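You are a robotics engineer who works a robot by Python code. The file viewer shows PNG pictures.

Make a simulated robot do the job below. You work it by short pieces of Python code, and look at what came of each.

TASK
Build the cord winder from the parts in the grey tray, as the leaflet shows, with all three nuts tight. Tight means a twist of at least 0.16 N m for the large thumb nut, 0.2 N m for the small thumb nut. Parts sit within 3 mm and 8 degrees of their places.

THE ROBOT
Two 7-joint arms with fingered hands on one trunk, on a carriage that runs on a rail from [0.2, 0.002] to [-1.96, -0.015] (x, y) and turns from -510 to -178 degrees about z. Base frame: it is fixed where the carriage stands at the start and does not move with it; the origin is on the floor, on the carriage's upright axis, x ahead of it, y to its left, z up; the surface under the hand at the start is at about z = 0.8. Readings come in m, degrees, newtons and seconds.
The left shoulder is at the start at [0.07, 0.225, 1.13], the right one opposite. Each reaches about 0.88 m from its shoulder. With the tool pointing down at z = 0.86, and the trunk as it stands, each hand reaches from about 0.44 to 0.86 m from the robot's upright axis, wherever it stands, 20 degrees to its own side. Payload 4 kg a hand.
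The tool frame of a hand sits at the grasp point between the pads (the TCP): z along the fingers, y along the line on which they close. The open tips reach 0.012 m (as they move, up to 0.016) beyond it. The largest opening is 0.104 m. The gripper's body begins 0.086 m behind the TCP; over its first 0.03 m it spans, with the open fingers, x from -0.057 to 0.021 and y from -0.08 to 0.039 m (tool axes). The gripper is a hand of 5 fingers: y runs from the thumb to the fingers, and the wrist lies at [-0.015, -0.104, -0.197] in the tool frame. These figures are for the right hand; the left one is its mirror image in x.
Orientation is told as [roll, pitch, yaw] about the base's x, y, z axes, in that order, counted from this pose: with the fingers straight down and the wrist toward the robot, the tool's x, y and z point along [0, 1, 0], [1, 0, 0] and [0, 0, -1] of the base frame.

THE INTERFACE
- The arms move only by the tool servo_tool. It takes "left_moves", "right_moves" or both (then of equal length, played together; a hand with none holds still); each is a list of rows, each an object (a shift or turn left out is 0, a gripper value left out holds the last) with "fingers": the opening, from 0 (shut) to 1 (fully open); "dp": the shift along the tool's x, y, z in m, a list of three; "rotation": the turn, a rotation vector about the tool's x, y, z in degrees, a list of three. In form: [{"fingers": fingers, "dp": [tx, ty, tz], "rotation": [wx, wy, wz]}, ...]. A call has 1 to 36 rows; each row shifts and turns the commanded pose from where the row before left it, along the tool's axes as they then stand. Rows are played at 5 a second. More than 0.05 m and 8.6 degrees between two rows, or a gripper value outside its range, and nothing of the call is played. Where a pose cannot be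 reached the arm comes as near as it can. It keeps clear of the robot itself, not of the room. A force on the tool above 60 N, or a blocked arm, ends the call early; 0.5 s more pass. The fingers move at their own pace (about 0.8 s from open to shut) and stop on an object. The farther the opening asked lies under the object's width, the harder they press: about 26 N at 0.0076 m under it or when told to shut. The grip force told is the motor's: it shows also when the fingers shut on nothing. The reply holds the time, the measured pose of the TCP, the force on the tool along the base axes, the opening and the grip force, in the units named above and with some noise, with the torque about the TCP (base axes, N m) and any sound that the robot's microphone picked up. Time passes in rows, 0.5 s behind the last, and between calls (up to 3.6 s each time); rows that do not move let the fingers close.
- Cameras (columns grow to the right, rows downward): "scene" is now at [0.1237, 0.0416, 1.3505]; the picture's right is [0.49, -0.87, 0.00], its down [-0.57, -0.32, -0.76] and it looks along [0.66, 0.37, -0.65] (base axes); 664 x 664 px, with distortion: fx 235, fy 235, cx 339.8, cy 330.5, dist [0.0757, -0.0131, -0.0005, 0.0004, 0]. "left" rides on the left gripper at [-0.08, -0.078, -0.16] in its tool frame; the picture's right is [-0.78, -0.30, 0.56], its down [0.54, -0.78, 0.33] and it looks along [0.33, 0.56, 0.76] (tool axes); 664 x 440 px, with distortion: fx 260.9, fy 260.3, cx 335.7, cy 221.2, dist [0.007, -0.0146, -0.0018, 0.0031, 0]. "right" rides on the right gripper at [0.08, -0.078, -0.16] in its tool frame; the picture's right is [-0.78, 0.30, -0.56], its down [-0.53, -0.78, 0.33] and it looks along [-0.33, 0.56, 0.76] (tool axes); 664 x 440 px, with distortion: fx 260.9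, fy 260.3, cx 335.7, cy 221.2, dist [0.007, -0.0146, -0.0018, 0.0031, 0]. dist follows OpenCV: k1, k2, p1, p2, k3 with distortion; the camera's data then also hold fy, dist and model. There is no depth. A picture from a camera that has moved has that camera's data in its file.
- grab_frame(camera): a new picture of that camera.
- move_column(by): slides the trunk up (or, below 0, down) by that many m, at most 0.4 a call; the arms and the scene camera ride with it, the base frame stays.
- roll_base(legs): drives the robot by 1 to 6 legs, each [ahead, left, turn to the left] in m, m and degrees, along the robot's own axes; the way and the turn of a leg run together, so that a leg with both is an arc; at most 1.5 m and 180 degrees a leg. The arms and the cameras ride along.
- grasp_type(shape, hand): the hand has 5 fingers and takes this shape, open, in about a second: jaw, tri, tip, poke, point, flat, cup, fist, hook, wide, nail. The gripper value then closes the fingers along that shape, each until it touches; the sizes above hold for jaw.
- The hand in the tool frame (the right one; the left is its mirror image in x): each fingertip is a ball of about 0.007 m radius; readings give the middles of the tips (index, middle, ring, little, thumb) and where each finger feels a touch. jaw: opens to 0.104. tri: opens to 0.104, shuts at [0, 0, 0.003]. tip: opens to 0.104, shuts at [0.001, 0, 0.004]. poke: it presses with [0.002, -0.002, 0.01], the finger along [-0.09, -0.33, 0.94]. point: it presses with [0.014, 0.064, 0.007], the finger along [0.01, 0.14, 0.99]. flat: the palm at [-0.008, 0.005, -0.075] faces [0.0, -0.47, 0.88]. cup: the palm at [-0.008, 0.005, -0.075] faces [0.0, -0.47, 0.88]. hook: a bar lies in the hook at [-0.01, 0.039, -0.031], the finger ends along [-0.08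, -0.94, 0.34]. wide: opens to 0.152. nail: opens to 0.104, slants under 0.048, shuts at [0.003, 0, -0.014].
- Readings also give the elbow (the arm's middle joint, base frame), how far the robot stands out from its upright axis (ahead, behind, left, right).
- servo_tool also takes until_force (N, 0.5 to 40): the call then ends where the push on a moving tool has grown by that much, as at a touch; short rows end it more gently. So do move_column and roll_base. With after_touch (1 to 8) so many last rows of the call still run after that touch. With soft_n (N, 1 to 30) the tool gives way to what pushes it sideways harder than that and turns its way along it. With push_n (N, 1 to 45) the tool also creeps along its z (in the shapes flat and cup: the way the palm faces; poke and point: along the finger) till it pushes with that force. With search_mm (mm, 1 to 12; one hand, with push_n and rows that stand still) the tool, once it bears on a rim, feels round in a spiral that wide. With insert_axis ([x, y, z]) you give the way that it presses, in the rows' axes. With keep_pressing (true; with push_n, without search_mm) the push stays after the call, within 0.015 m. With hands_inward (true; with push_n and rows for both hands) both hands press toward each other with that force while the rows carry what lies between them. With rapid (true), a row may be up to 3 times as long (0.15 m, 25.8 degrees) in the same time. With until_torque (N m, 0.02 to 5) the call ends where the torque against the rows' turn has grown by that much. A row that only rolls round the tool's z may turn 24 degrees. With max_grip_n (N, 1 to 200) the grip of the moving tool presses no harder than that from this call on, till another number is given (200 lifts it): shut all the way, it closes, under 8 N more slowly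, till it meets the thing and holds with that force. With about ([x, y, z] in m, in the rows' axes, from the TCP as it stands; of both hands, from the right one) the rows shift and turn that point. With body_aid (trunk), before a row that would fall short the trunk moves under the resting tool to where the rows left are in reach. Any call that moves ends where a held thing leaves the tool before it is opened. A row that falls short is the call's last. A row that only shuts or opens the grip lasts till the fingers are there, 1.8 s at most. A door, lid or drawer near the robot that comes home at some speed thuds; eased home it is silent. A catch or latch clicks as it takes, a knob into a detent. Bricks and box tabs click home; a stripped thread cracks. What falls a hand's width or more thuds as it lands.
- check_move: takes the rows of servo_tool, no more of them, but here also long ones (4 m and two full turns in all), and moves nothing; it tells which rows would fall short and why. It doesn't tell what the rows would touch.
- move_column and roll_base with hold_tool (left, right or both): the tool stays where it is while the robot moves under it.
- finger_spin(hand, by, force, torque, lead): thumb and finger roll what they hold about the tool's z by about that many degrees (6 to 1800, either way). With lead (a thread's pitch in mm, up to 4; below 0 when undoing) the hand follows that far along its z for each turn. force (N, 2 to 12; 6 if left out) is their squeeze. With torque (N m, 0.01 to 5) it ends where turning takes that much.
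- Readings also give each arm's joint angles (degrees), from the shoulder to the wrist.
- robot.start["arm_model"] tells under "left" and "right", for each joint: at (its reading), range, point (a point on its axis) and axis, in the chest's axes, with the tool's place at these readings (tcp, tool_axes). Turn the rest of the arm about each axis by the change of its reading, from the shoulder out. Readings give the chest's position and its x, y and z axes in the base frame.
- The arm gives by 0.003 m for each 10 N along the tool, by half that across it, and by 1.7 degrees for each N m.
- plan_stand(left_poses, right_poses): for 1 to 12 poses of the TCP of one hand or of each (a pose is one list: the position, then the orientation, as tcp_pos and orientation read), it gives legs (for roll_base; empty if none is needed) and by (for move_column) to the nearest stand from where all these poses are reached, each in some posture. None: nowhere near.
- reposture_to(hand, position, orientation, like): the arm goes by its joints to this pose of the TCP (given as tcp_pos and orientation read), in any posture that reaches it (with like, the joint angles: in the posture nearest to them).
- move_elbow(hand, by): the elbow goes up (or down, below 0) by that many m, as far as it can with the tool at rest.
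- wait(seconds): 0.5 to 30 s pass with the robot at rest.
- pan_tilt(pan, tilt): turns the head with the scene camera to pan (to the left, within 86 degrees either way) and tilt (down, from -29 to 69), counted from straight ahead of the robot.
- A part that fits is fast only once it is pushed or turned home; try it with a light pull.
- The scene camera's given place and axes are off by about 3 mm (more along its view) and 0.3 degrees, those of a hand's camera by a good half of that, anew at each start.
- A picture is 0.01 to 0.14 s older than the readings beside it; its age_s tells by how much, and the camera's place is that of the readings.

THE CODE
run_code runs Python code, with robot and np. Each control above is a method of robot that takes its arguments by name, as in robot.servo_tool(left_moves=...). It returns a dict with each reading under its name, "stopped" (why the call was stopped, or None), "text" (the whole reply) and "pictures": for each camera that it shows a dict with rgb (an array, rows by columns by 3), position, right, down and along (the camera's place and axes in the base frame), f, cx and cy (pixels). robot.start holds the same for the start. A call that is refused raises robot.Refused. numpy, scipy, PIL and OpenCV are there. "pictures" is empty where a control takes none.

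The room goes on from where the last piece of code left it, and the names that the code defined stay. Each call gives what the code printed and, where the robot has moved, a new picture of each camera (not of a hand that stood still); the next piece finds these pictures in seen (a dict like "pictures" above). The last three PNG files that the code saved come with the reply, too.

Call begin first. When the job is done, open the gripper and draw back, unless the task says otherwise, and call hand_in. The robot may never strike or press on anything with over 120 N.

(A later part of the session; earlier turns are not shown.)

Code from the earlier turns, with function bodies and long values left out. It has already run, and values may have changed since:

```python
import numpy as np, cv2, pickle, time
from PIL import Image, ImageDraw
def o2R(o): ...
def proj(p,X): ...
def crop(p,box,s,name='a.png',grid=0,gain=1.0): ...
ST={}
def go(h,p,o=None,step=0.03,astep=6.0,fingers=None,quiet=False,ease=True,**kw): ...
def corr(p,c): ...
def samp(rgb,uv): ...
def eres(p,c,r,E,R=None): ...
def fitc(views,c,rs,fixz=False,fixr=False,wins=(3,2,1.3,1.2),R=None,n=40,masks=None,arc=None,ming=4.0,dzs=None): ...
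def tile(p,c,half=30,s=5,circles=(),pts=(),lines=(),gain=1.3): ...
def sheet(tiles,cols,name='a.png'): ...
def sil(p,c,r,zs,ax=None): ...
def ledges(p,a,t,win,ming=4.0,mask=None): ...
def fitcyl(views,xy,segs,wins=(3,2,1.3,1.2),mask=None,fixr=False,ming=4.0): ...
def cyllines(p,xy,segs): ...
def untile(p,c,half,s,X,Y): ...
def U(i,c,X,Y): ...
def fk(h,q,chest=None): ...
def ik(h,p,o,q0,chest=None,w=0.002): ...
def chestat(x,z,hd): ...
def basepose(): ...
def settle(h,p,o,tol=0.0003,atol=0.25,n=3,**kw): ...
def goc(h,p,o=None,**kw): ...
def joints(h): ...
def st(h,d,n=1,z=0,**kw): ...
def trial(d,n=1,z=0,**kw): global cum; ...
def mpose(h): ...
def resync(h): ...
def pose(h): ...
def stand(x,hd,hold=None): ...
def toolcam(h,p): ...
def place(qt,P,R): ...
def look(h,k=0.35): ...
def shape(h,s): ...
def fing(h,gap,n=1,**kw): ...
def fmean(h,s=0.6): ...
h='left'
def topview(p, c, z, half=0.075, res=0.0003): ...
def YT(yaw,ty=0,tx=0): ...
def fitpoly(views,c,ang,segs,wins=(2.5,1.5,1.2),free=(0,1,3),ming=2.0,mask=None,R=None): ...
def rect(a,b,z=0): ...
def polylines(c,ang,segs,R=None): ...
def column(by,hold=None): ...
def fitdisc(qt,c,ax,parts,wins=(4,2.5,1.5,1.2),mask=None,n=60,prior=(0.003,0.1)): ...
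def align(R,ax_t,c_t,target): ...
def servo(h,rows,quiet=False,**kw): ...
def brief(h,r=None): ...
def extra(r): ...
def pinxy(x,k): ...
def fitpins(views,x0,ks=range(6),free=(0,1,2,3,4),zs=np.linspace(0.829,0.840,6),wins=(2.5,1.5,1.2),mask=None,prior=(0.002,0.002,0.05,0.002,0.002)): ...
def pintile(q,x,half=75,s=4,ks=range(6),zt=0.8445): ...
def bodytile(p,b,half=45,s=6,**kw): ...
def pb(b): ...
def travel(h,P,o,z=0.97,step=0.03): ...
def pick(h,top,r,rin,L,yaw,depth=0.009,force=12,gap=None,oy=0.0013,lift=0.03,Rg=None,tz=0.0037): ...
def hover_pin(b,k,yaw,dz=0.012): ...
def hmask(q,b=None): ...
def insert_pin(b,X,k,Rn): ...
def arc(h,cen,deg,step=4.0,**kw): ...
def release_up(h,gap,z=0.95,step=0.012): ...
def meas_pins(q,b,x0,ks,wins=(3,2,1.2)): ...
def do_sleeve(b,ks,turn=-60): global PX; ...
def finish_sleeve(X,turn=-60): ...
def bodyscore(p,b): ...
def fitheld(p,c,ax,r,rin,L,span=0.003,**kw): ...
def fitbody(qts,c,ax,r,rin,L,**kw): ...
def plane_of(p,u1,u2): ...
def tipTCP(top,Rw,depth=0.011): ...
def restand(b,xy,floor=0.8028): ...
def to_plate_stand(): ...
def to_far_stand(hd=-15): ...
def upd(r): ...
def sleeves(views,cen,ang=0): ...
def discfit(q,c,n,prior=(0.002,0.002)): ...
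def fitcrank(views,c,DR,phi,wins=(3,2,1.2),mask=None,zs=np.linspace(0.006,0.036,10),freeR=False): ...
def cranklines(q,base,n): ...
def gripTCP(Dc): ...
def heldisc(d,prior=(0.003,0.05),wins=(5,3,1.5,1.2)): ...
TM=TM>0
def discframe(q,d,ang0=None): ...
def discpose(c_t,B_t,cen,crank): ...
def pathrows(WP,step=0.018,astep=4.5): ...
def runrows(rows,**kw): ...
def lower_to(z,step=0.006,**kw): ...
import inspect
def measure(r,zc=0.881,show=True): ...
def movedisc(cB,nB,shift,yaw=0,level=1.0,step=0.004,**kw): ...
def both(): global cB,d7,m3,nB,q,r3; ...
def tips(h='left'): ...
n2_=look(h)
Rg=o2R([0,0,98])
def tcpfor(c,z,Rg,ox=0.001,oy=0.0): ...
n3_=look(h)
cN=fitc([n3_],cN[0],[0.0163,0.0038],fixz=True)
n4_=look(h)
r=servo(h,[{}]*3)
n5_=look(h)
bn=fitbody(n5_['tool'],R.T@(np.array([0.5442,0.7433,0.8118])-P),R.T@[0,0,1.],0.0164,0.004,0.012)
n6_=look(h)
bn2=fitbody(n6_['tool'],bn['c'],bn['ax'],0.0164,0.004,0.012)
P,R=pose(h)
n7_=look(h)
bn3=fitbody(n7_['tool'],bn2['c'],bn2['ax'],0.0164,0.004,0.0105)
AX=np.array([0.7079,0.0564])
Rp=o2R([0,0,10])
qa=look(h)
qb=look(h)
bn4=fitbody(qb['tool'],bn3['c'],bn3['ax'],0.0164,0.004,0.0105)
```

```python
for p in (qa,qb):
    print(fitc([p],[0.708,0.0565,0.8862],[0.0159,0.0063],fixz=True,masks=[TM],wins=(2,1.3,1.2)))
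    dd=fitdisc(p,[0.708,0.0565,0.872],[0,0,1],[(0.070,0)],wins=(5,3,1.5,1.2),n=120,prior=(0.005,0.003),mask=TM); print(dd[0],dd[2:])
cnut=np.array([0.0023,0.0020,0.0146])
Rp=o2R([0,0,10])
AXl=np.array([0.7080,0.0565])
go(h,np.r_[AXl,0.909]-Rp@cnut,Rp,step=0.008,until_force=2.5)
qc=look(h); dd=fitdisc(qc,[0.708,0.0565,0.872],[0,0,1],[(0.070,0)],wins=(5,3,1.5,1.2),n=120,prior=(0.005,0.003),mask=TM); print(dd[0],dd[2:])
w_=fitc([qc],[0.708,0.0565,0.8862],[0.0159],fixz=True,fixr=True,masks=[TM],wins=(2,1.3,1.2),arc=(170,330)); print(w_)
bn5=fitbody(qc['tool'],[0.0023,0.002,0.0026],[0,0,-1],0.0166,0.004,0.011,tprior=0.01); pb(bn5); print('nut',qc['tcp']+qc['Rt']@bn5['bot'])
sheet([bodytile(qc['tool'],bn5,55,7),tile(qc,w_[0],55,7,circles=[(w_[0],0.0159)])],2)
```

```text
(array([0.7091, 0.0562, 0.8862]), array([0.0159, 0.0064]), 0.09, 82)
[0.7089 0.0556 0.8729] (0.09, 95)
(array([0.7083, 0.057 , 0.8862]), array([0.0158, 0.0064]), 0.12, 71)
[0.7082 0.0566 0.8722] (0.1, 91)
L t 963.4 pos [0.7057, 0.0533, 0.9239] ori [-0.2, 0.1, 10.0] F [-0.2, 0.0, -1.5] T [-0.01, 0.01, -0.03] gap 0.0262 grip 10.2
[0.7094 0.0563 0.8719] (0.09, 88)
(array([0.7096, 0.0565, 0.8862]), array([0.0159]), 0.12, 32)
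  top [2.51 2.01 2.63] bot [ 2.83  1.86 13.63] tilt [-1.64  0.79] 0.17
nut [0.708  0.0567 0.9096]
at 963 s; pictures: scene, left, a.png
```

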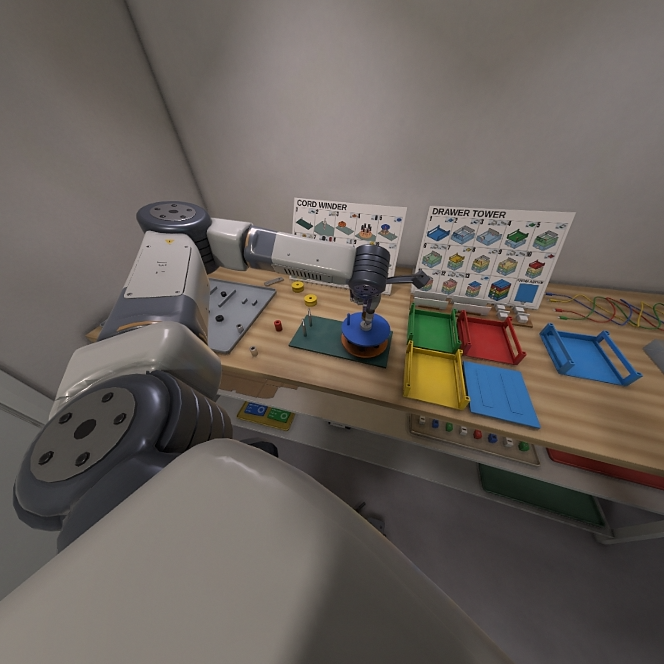

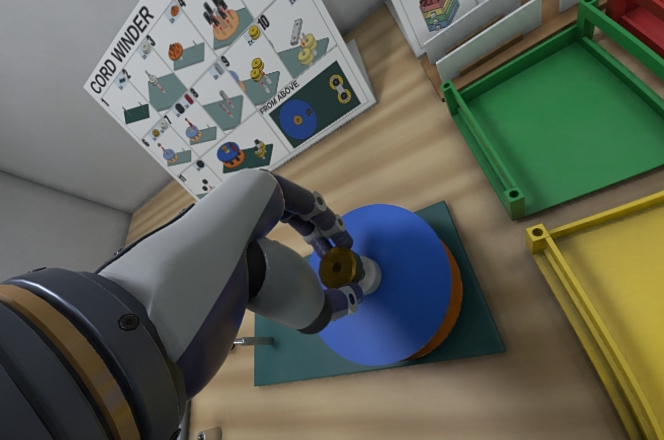

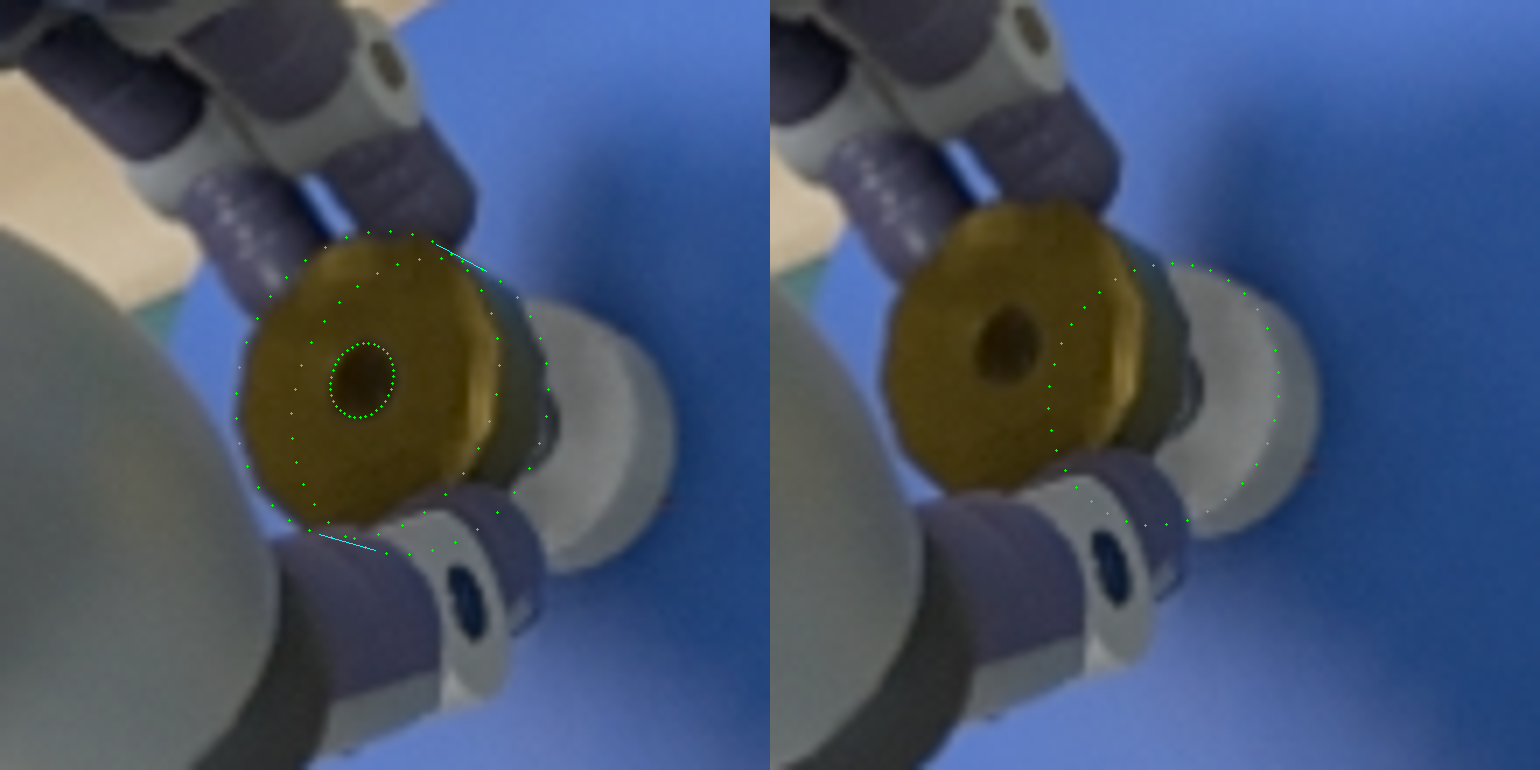

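```python
def relaxle(show=False):
    qc=look(h); dd=fitdisc(qc,[0.708,0.0565,0.872],[0,0,1],[(0.070,0)],wins=(5,3,1.5,1.2),n=120,prior=(0.005,0.003),mask=TM)
    b=fitbody(qc['tool'],[0.0023,0.002,0.0026],[0,0,-1],0.0166,0.004,0.011,tprior=0.01)
    top=qc['tcp']+qc['Rt']@b['c']
    print('disc',dd[0],dd[2],'nut top',top,'tool',b['c'],'rel',((top-dd[0])*1000).round(2))
    if show: sheet([bodytile(qc['tool'],b,55,7),tile(qc['tool'],b['c'],55,7,gain=1.7)],2)
    return dd[0],top
P,R=pose(h); go(h,P+[0.0013,0,-0.0012],R,step=0.002,quiet=True); dc,top=relaxle()
P,R=pose(h); e=dc[:2]+[0,0.0003]-top[:2]
r=go(h,P+[e[0],e[1],-0.002],R,step=0.002,until_force=2.5)
P,R=pose(h)
if not r['stopped']: r=go(h,P+[0,0,-0.012],R,step=0.0015,until_force=2.5,ease=False)
dc,top=relaxle(True); print(fmean(h))
```

```text
disc [0.7079 0.0563 0.8727] 0.11 nut top [0.7094 0.0558 0.9197] tool [0.0025 0.0021 0.0026] rel [ 1.46 -0.46 46.98]
L t 965.1 pos [0.7069, 0.0543, 0.9204] ori [-0.2, 0.1, 10.0] F [-0.8, 0.4, -1.1] T [-0.01, -0.01, 0.02] gap 0.0262 grip 9.9
L t 966.6 pos [0.7056, 0.0544, 0.9179] ori [-0.2, 0.0, 10.0] F [-0.1, 0.2, 1.7] T [0.01, -0.01, 0.02] gap 0.0257 grip 9.3
  > stopped in row 5 (left hand): FORCE
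disc [0.708  0.0559 0.8727] 0.09 nut top [0.7078 0.0573 0.9152] tool [0.0026 0.0022 0.0026] rel [-0.26  1.42 42.47]
[ 0.48 -0.03  1.37]
at 967 s; pictures: scene, left, a.png
```

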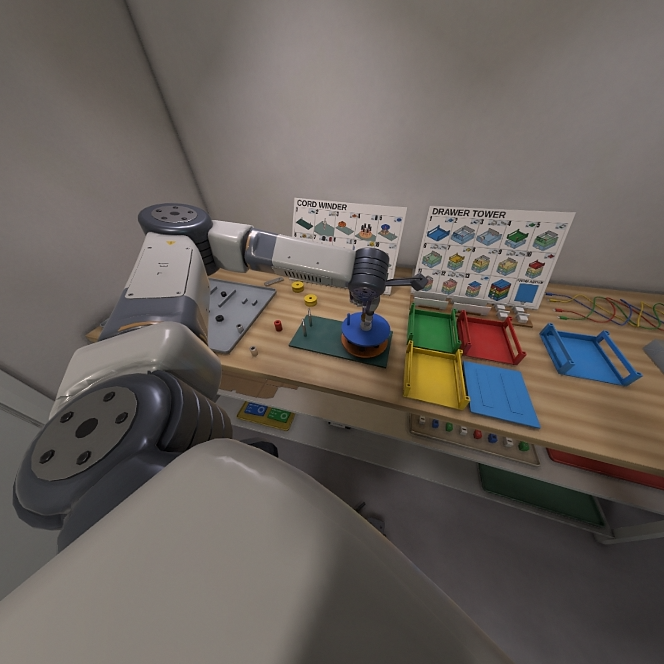

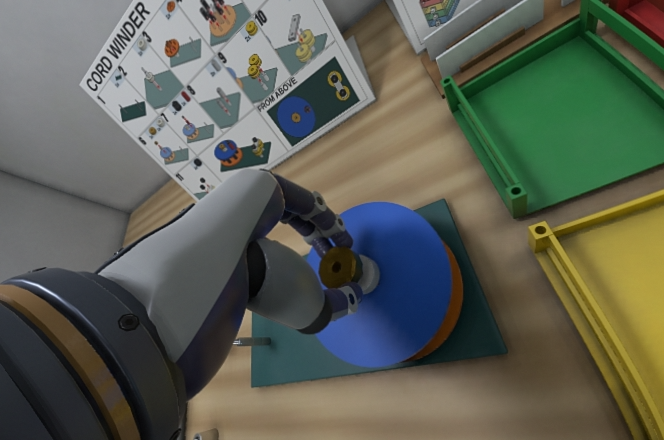

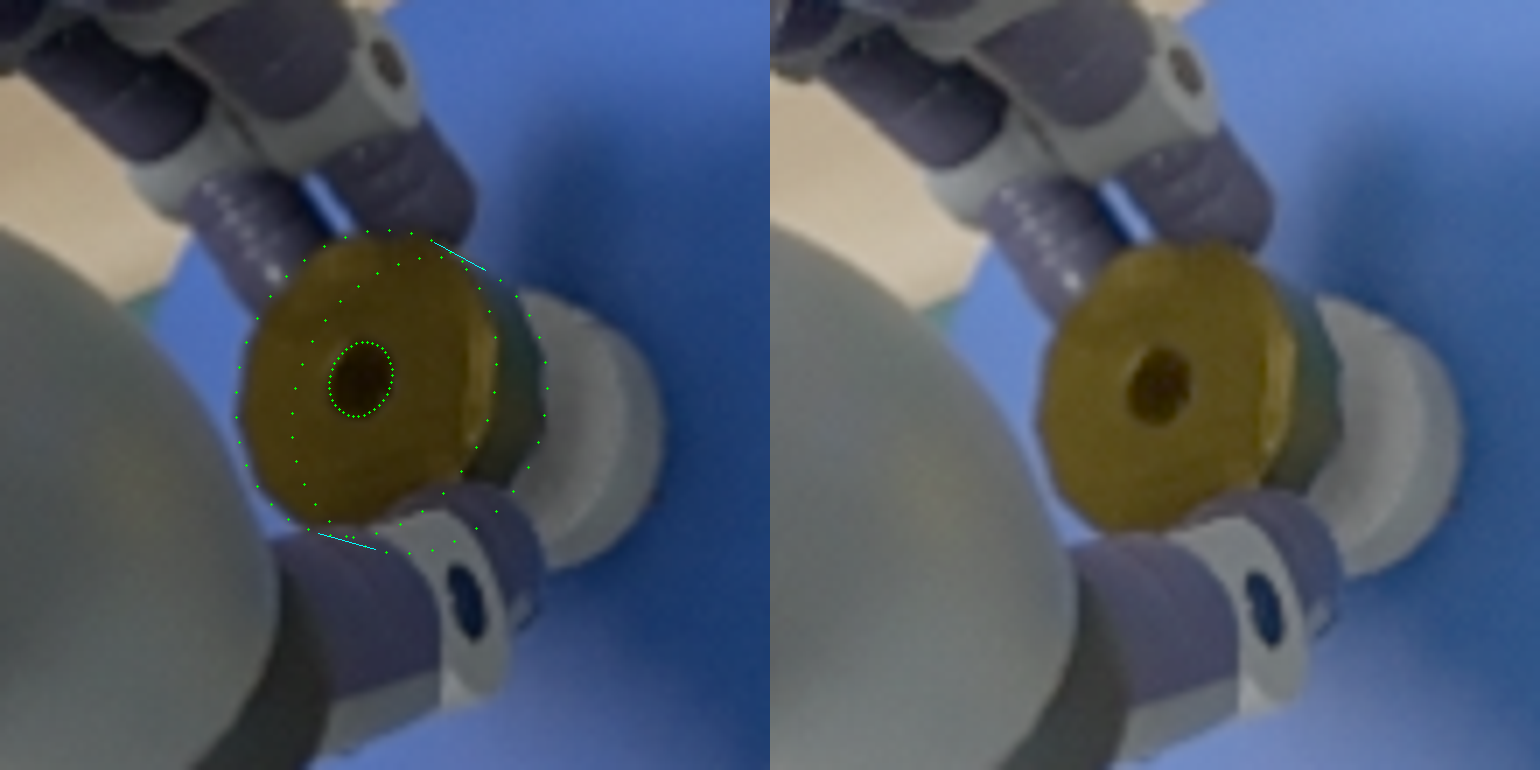

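```python
def nudge(d,n=2,**kw):
    P,R=pose(h); dp=R.T@np.array(d,float)
    r=servo(h,[{'dp':[float(x) for x in dp]}]+[{}]*n,quiet=True,**kw)
    print('  nudge',d,'pos',r[h+'_tcp_pos'],'Fm',r.get(h+'_mean force'),r['stopped']); extra(r); return r
nudge([0,-0.0012,0],4,push_n=2.5)
dc,top=relaxle(True)
```

```text
nudge [0, -0.0012, 0] pos [0.7071, 0.0527, 0.917] Fm [0.33, 0.45, 1.42] None
disc [0.7087 0.0552 0.8721] 0.09 nut top [0.7086 0.0558 0.9144] tool [0.0027 0.0023 0.0026] rel [-0.12  0.53 42.35]
at 968 s; pictures: scene, a.png
```

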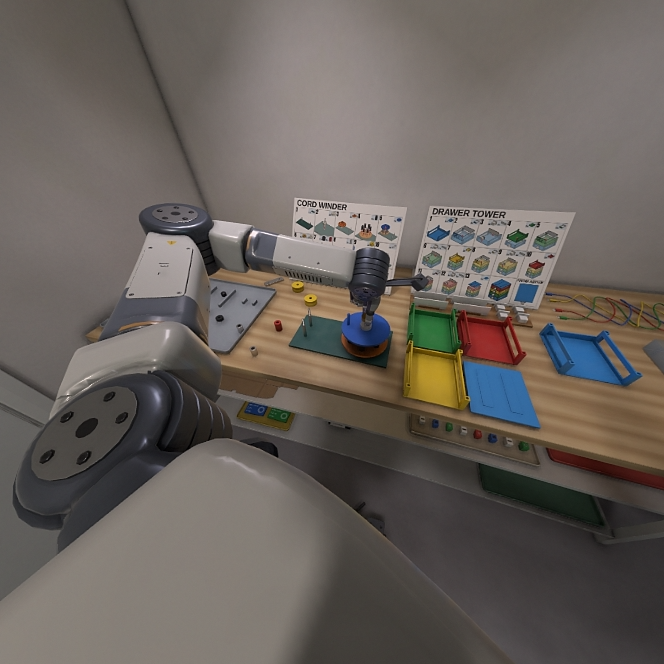

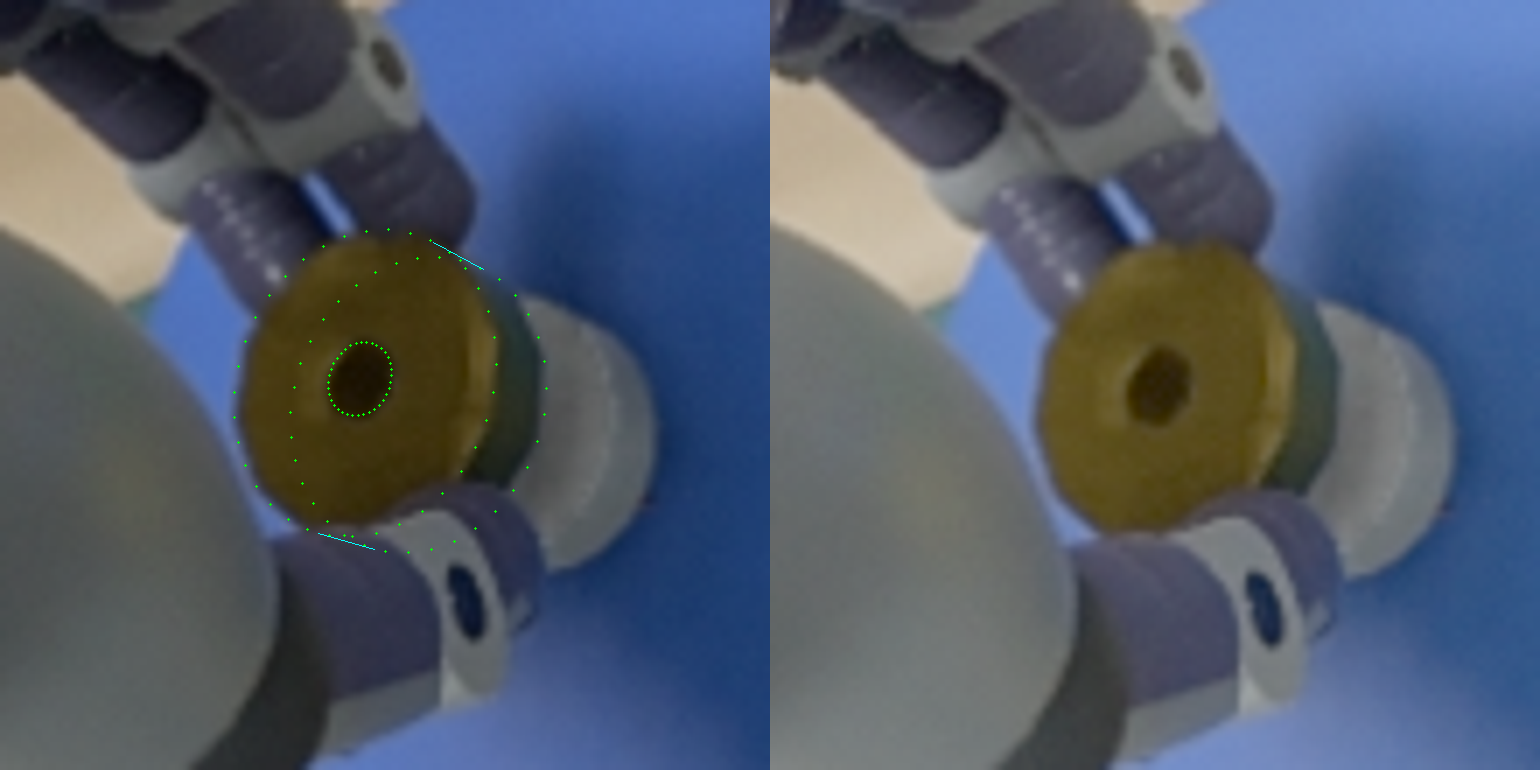

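```python
for d in ([0,-0.0013,0],[0,0.0013,0],[0.0013,0,0],[-0.0013,0,0],[-0.0013,0,0],[0.0013,0,0]):
    r=nudge(d,4,push_n=3.5); dc,top=relaxle()
    if top[2]-dc[2]<0.0412: break
dc,top=relaxle(True)
```

```text
nudge [0, -0.0013, 0] pos [0.7066, 0.0526, 0.917] Fm [0.09, 0.95, 2.56] None
disc [0.7088 0.0564 0.8722] 0.11 nut top [0.7087 0.056  0.9142] tool [0.003  0.0021 0.0026] rel [-0.11 -0.4  42.02]
  nudge [0, 0.0013, 0] pos [0.7073, 0.0526, 0.9169] Fm [0.59, -0.06, 2.52] None
disc [0.7089 0.0556 0.8722] 0.09 nut top [0.7086 0.0555 0.9143] tool [0.0026 0.0022 0.0026] rel [-0.23 -0.09 42.07]
  nudge [0.0013, 0, 0] pos [0.7076, 0.0527, 0.9165] Fm [-0.73, -0.38, 3.02] None
disc [0.7085 0.0555 0.8717] 0.11 nut top [0.709  0.0555 0.9136] tool [0.0025 0.0019 0.0026] rel [ 0.49 -0.05 41.93]
  nudge [-0.0013, 0, 0] pos [0.7065, 0.0532, 0.9164] Fm [0.78, 0.39, 2.66] None
disc [0.7086 0.0559 0.8715] 0.1 nut top [0.7085 0.0558 0.9137] tool [0.0026 0.0022 0.0026] rel [-0.07 -0.14 42.14]
  nudge [-0.0013, 0, 0] pos [0.706, 0.0534, 0.9167] Fm [0.84, -0.59, 2.67] None
disc [0.7085 0.0567 0.8717] 0.1 nut top [0.7072 0.057  0.914 ] tool [0.0028 0.0021 0.0026] rel [-1.35  0.31 42.29]
  nudge [0.0013, 0, 0] pos [0.7059, 0.0547, 0.918] Fm [-0.56, -0.3, 3.16] None
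disc [0.7082 0.057  0.8726] 0.11 nut top [0.7073 0.0574 0.9148] tool [0.0029 0.0019 0.0026] rel [-0.88  0.34 42.22]
disc [0.7082 0.057  0.8726] 0.11 nut top [0.7074 0.0573 0.9148] tool [0.0029 0.0019 0.0026] rel [-0.85  0.32 42.21]
at 976 s; pictures: scene, a.png
```

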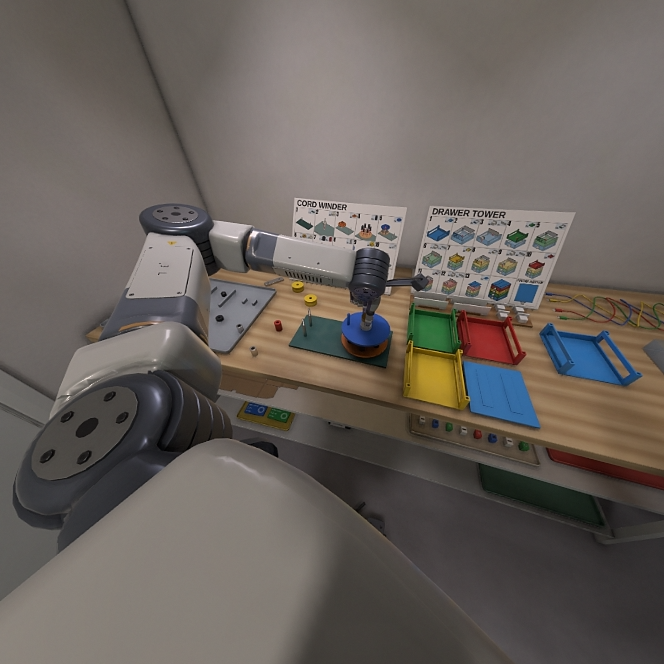

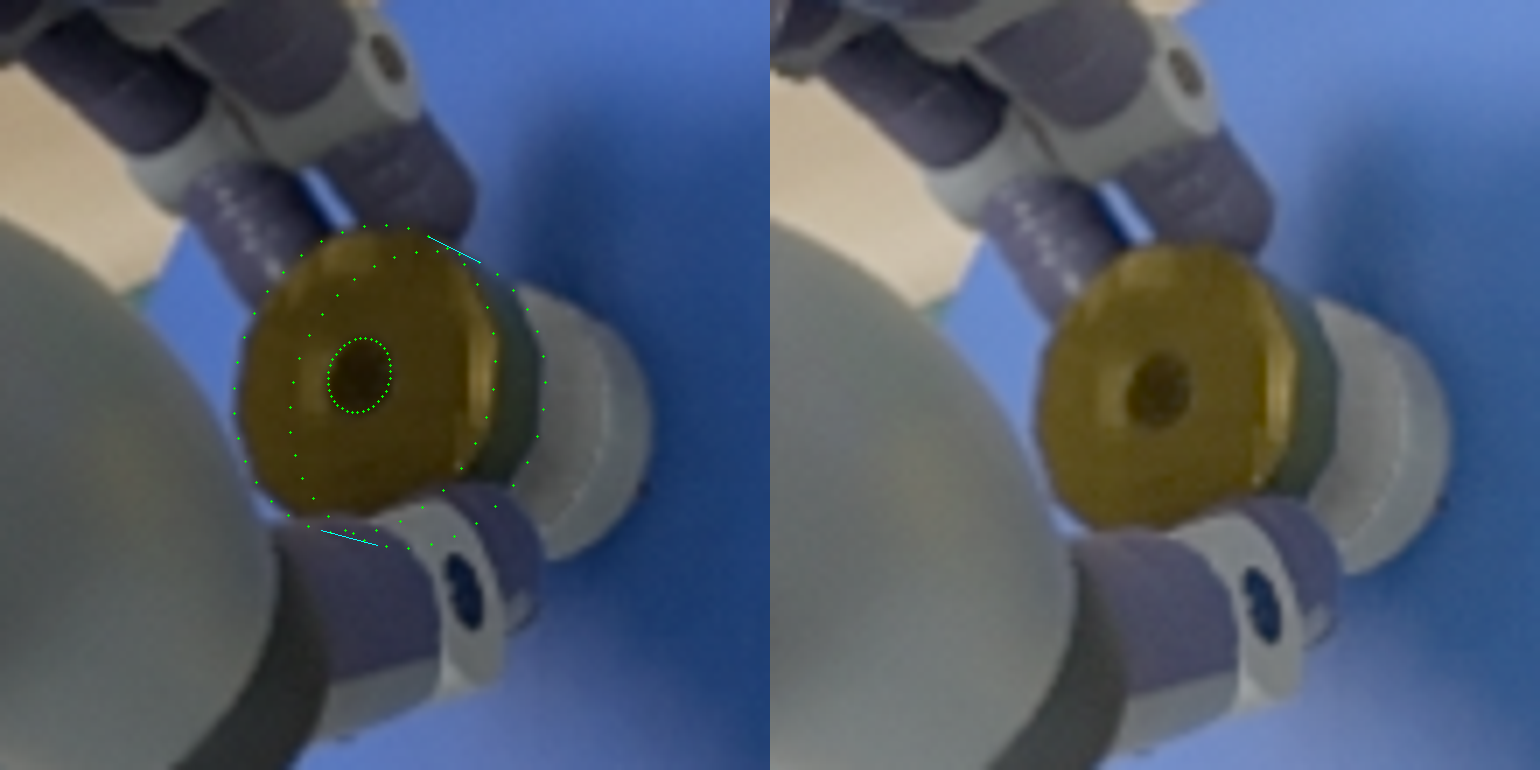

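```python
r=nudge([0.0011,0,0],3,push_n=3); dc,top=relaxle()
cn=[0.0028,0.0020,0.0146]
def turn(deg,c,step=8,n0=0,**kw):
    n=int(np.ceil(abs(deg)/step)); rows=[{}]*n0+[{'rotation':[0,0,deg/n]}]*n+[{}]*2
    r=servo(h,rows,about=[float(x) for x in c],**kw); return r
r=turn(56,cn,push_n=3); dc,top=relaxle()
r=turn(56,cn,push_n=3); dc,top=relaxle(True); joints(h)
```

```text
nudge [0.0011, 0, 0] pos [0.7073, 0.0542, 0.9171] Fm [-0.86, -0.72, 2.08] None
disc [0.7083 0.0566 0.8723] 0.12 nut top [0.709  0.0571 0.9144] tool [0.0028 0.002  0.0026] rel [ 0.7   0.58 42.13]
L t 979.1 pos [0.7049, 0.0552, 0.9087] ori [0.2, -0.2, -46.0] F [0.2, -0.7, -0.4] T [0.01, -0.03, -0.01] gap 0.0249 grip 10.0
disc [0.7065 0.056  0.8715] 0.17 nut top [0.7083 0.0557 0.9062] tool [0.0025 0.0021 0.0026] rel [ 1.87 -0.33 34.71]
L t 981.1 pos [0.7054, 0.0573, 0.9049] ori [0.0, -0.1, -102.1] F [-0.7, -1.8, 1.0] T [0.04, -0.01, 0.03] gap 0.0252 grip 10.1
disc [0.7066 0.0565 0.8713] 0.11 nut top [0.7077 0.0557 0.9026] tool [0.0025 0.0016 0.0026] rel [ 1.17 -0.84 31.35]
   j [89.0, 66.0, -94.5, 89.6, 122.2, -64.5, -62.5] elbow [0.5178, 0.3856, 1.132] out [0.601, 2.105, 0.592, 1.088]
at 981 s; pictures: scene, left, a.png
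```

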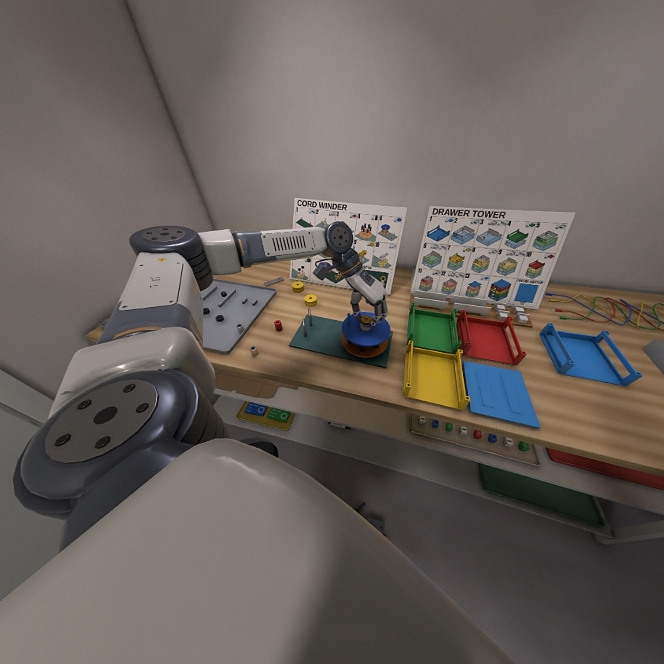

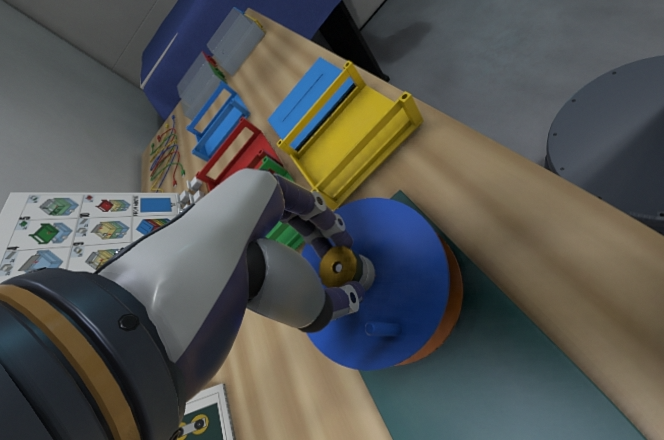

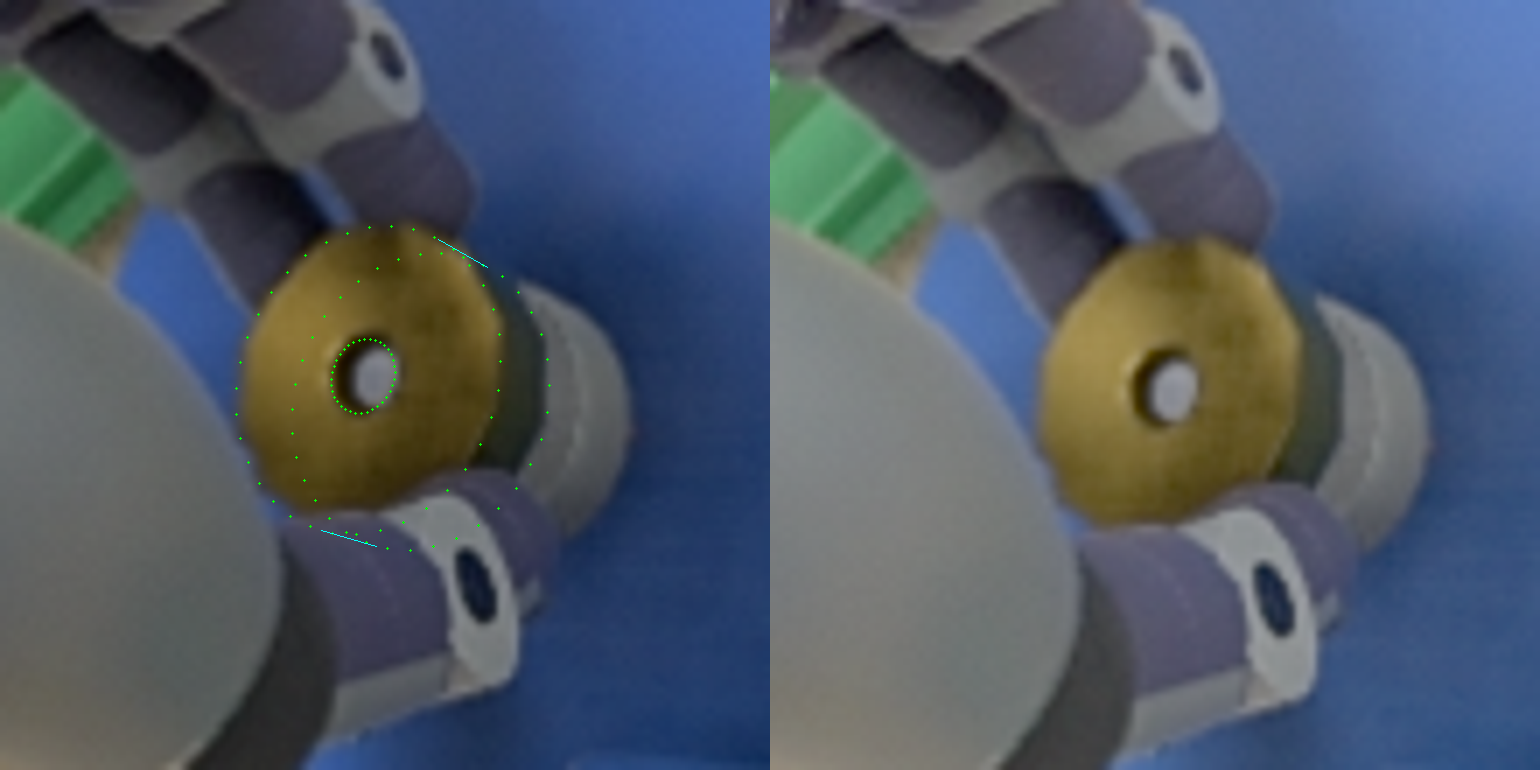

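```python
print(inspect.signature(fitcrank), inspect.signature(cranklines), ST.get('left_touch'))
qc=look(h); s=look('scene')
Image.fromarray(topview(qc,[0.7075,0.0565],0.872,0.085,0.0002)).save('a.png')
u=proj(s,[0.708,0.07,0.89])
crop(s,(int(u[0])-45,int(u[1])-45,int(u[0])+45,int(u[1])+35),10,'b.png',gain=1.3)
```

```text
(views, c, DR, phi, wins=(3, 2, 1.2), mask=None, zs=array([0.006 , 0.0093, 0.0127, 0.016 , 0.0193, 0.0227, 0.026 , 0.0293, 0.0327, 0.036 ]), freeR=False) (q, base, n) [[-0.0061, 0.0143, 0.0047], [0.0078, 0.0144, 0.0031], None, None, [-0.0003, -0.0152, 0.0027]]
at 981 s; pictures: a.png, b.png
```

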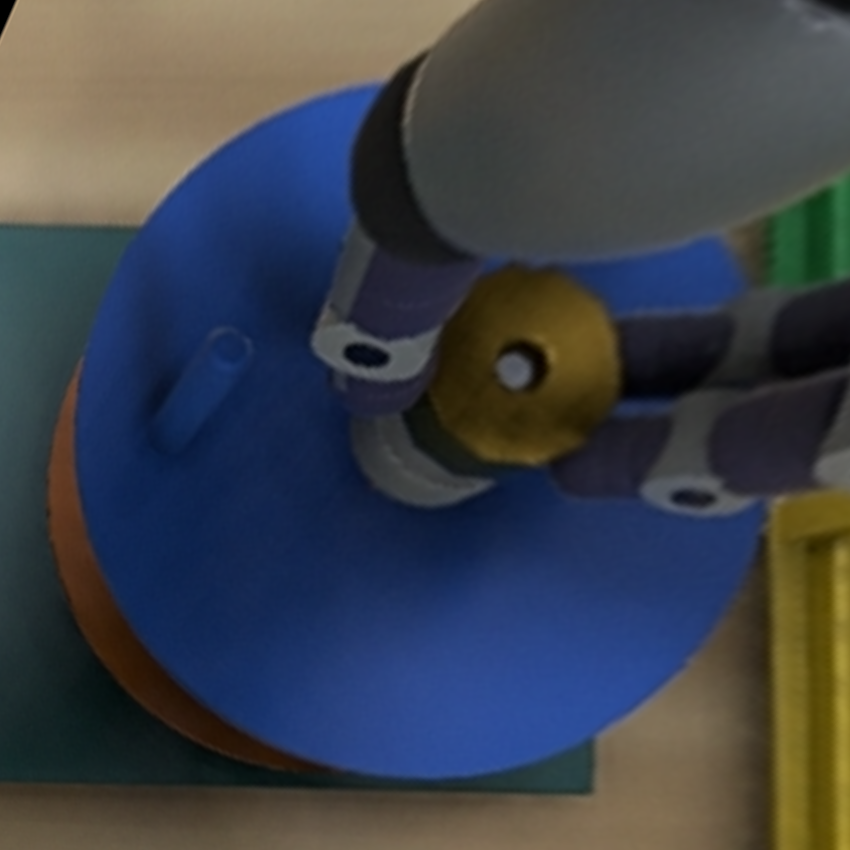

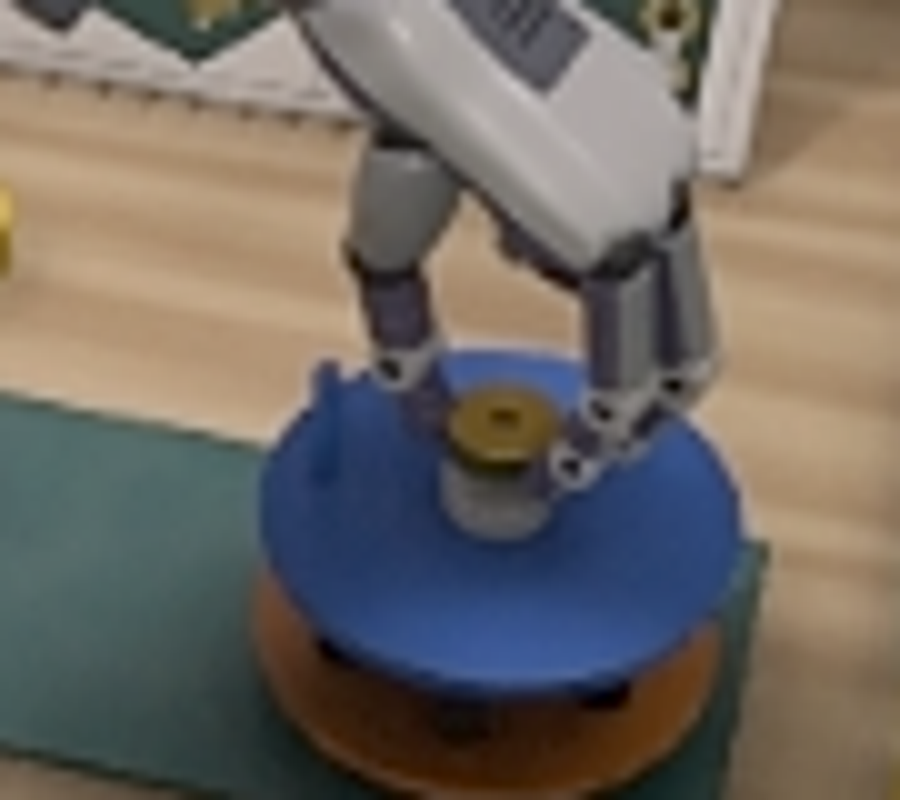

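```python
r=turn(28,[0.0025,0.0017,0.0146],push_n=3); dc,top=relaxle()
release_up(h,0.042,z=0.945)
goc(h,[0.708,0.0565,0.95],[0,0,-20],quiet=True)
r=shape(h,'tip'); print(r['left_fingertips'])
fing(h,0.044,1); print(ST['left_fingertips'])
qc=look(h)
dd=fitdisc(qc,[0.708,0.0565,0.872],[0,0,1],[(0.070,0)],wins=(5,3,1.5,1.2),n=120,prior=(0.005,0.003),mask=TM); print(dd[0],dd[2:])
b=fitbody(qc,[0.708,0.0565,0.9026],[0,0,1],0.0166,0.004,0.011,tprior=0.01); pb(b)
sheet([bodytile(qc,b,45,8),tile(qc,b['c'],45,8)],2)
```

```text
L t 982.5 pos [0.7068, 0.0599, 0.9061] ori [0.1, -0.2, -129.6] F [-1.9, -0.3, 2.5] T [-0.06, 0.07, 0.02] gap 0.0253 grip 10.0
disc [0.7079 0.0579 0.872 ] 0.14 nut top [0.7076 0.0563 0.9034] tool [0.0026 0.0027 0.0026] rel [-0.25 -1.58 31.41]
L t 987.3 pos [0.7071, 0.0596, 0.9448] ori [0.0, -0.1, -130.1] F [0.9, 0.3, -1.4] T [-0.01, 0.02, -0.01] gap 0.0417 grip 0.1
[[0.0006, 0.0567, 0.003], [0.0093, -0.004, -0.0432], [0.025, -0.0074, -0.056], [0.0354, -0.0089, -0.062], [0.0003, -0.0583, 0.0017]]
L t 994.7 pos [0.7067, 0.0561, 0.9507] ori [0.2, 0.2, -20.5] F [0.1, -1.0, 0.8] T [-0.01, 0.0, 0.0] gap 0.0441 grip 0.0
[[0.0, 0.0284, 0.0039], [0.009, -0.0037, -0.0465], [0.025, -0.0074, -0.056], [0.0354, -0.0089, -0.062], [0.0001, -0.0297, 0.0032]]
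[0.7088 0.0559 0.8726] (0.11, 91)
  top [710.37  57.66 902.58] bot [710.73  57.58 891.59] tilt [-1.92  0.43] 0.18
at 995 s; pictures: scene, left, a.png
```

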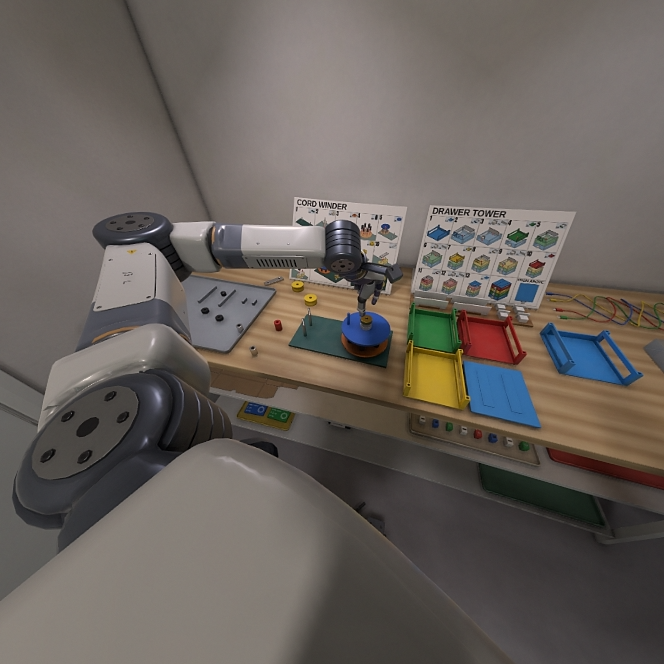

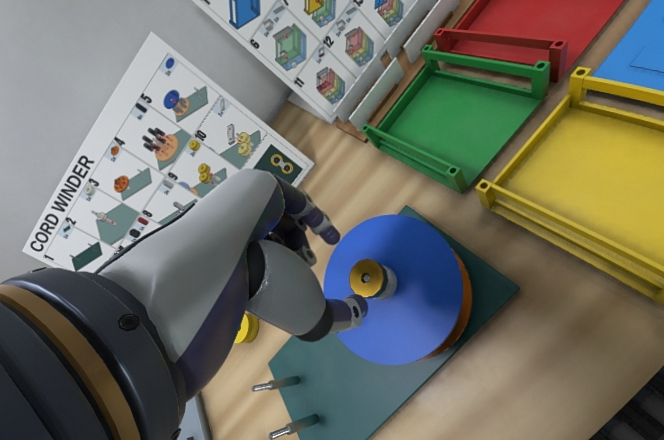

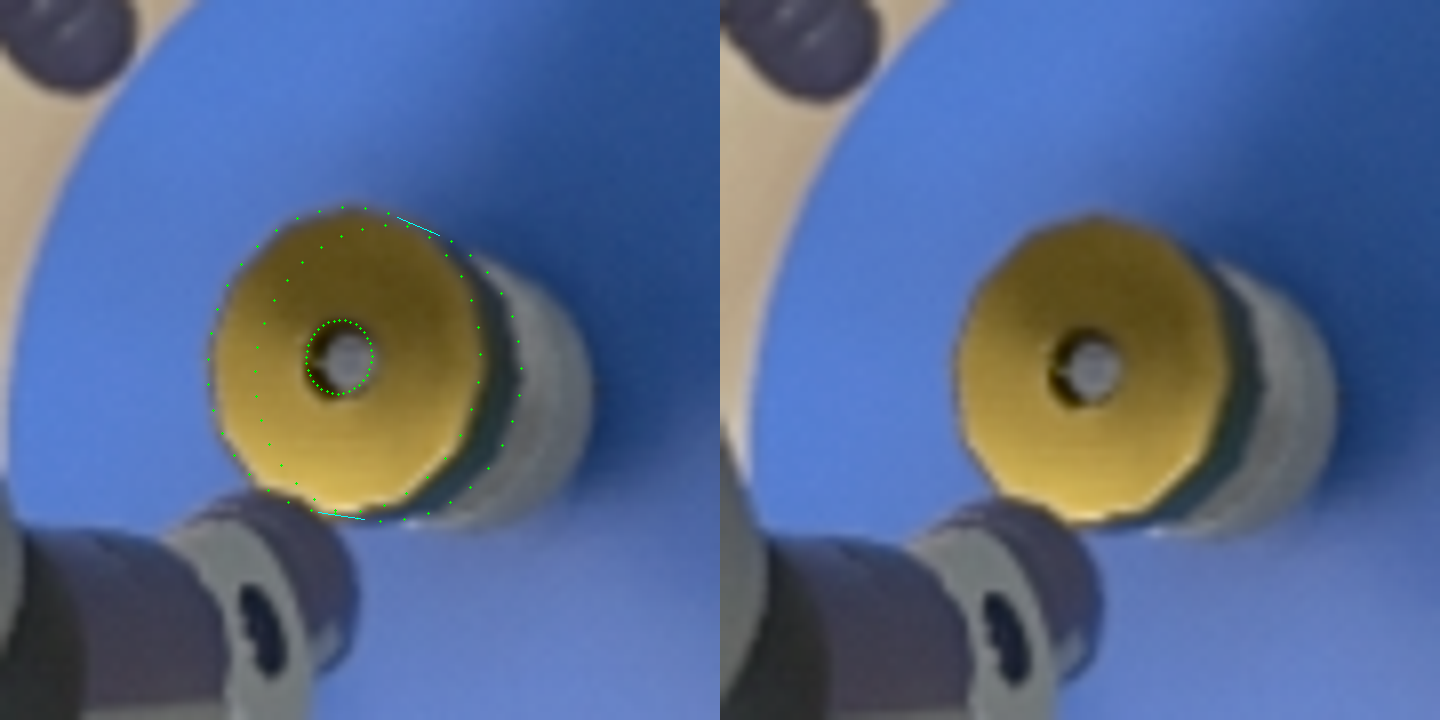

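```python
def discc(qc): return fitdisc(qc,[0.708,0.0565,0.872],[0,0,1],[(0.070,0)],wins=(5,3,1.5,1.2),n=120,prior=(0.005,0.003),mask=TM)[0]
def nutz(qc,z0,dc=None,show=True):
    dc=discc(qc) if dc is None else dc
    f=fitc([qc],[dc[0],dc[1]+0.0003,z0],[0.0163],fixz=True,wins=(3,2,1.3),masks=[TM],n=48)
    v=f[0]-qc['position']; e=(np.r_[dc[0],dc[1]+0.0003]-f[0][:2]); t=e@v[:2]/(v[:2]@v[:2]); X=f[0]+t*v
    print('nut',f,'on axis',X,'above disc',round((X[2]-dc[2])*1000,2),'disc',dc)
    if show: sheet([tile(qc,f[0],45,8,circles=[(f[0],f[1][0])]),tile(qc,f[0],45,8)],2)
    return X,dc
X,dc=nutz(qc,0.9045)
Rp=o2R([0,0,-20])
go(h,[0.7082,0.0564,0.92],Rp,step=0.01,quiet=True,until_force=3); X,dc=nutz(look(h),0.9045)
go(h,[X[0],X[1],0.9055]-Rp@[0,-0.0005,0],Rp,step=0.005,until_force=3); X,dc=nutz(look(h),0.9045)
r=upd(robot.finger_spin(hand=h,by=360,force=6,torque=0.1,lead=1.25)); resync(h); print(r['text'])
X,dc=nutz(look(h),X[2]-0.001)
```

```text
nut (array([0.7092, 0.0571, 0.9045]), array([0.0165]), 0.14, 29) on axis [0.7085 0.0568 0.9058] above disc 33.2 disc [0.7088 0.0559 0.8726]
nut (array([0.7086, 0.057 , 0.9045]), array([0.0168]), 0.09, 14) on axis [0.7077 0.0566 0.906 ] above disc 33.91 disc [0.7081 0.0554 0.8721]
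L t 998.2 pos [0.7075, 0.057, 0.9064] ori [0.2, 0.1, -20.5] F [0.1, -0.7, 0.7] T [-0.01, -0.02, -0.02] gap 0.0447 grip 0.2
nut (array([0.7093, 0.0568, 0.9045]), array([0.0163]), 0.0, 2) on axis [0.7087 0.0565 0.9055] above disc 33.75 disc [0.7088 0.0559 0.8717]
time_s: 1023.0
left_tcp_pos: [0.7075, 0.0574, 0.9041]
left_orientation: [0.2, 0.2, -20.5]
left_ft_force: [0.4, -0.2, 0.3]
left_mean force: [0.21, -0.37, -0.22]
left_ft_torque: [-0.04, 0.01, -0.02]
left_finger_gap: 0.0344
left_finger_force: 0.0
left_shape: tip
left_fingertips: [[-0.0011, 0.0249, 0.0041], [0.0073, -0.0033, -0.0512], [0.0253, -0.0056, -0.06], [0.0374, -0.0069, -0.0646], [-0.0002, -0.026, 0.003]]
left_joint angles: [93.8, 70.4, -100.5, 118.0, 55.6, -62.9, 61.8]
left_elbow: [0.5, 0.4037, 1.1437]
right_tcp_pos: [0.362, -0.4406, 1.0543]
right_orientation: [-0.1, -0.1, -14.8]
right_ft_force: [0.5, 0.4, 0.4]
right_mean force: [-0.03, 0.09, 0.1]
right_ft_torque: [-0.01, 0.01, 0.02]
right_finger_gap: 0.0163
right_finger_force: 0.1
right_shape: jaw
right_fingertips: [[0.0064, 0.0146, 0.0041], [-0.0106, 0.0146, 0.0032], [-0.0277, 0.0148, 0.0], [-0.0437, 0.0167, -0.0124], [-0.0005, -0.0159, 0.0034]]
right_joint angles: [107.7, 80.8, -83.6, 132.8, -96.9, 78.3, -136.3]
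right_elbow: [-0.0169, -0.5623, 1.1609]
trunk travel left (down, up): [-0.632, 0.308]
robot x, y, heading: [0.0885, 0.0025, -25.1]
stands out: [0.586, 2.105, 0.609, 1.088]
chest position: [0.0906, 0.0014, 1.1337]
chest axes: [[0.9066, -0.4219, 0.0], [0.4219, 0.9066, 0.0], [0.0, 0.0, 1.0]]
head pan, tilt: [40.0, 44.9]
fingers rolled: 357.0
strokes: 11
nut (array([0.7081, 0.0567, 0.9045]), array([0.0163]), 0.0, 2) on axis [0.7081 0.0567 0.9045] above disc 32.35 disc [0.7081 0.0564 0.8721]
at 1023 s; pictures: scene, left, a.png
```

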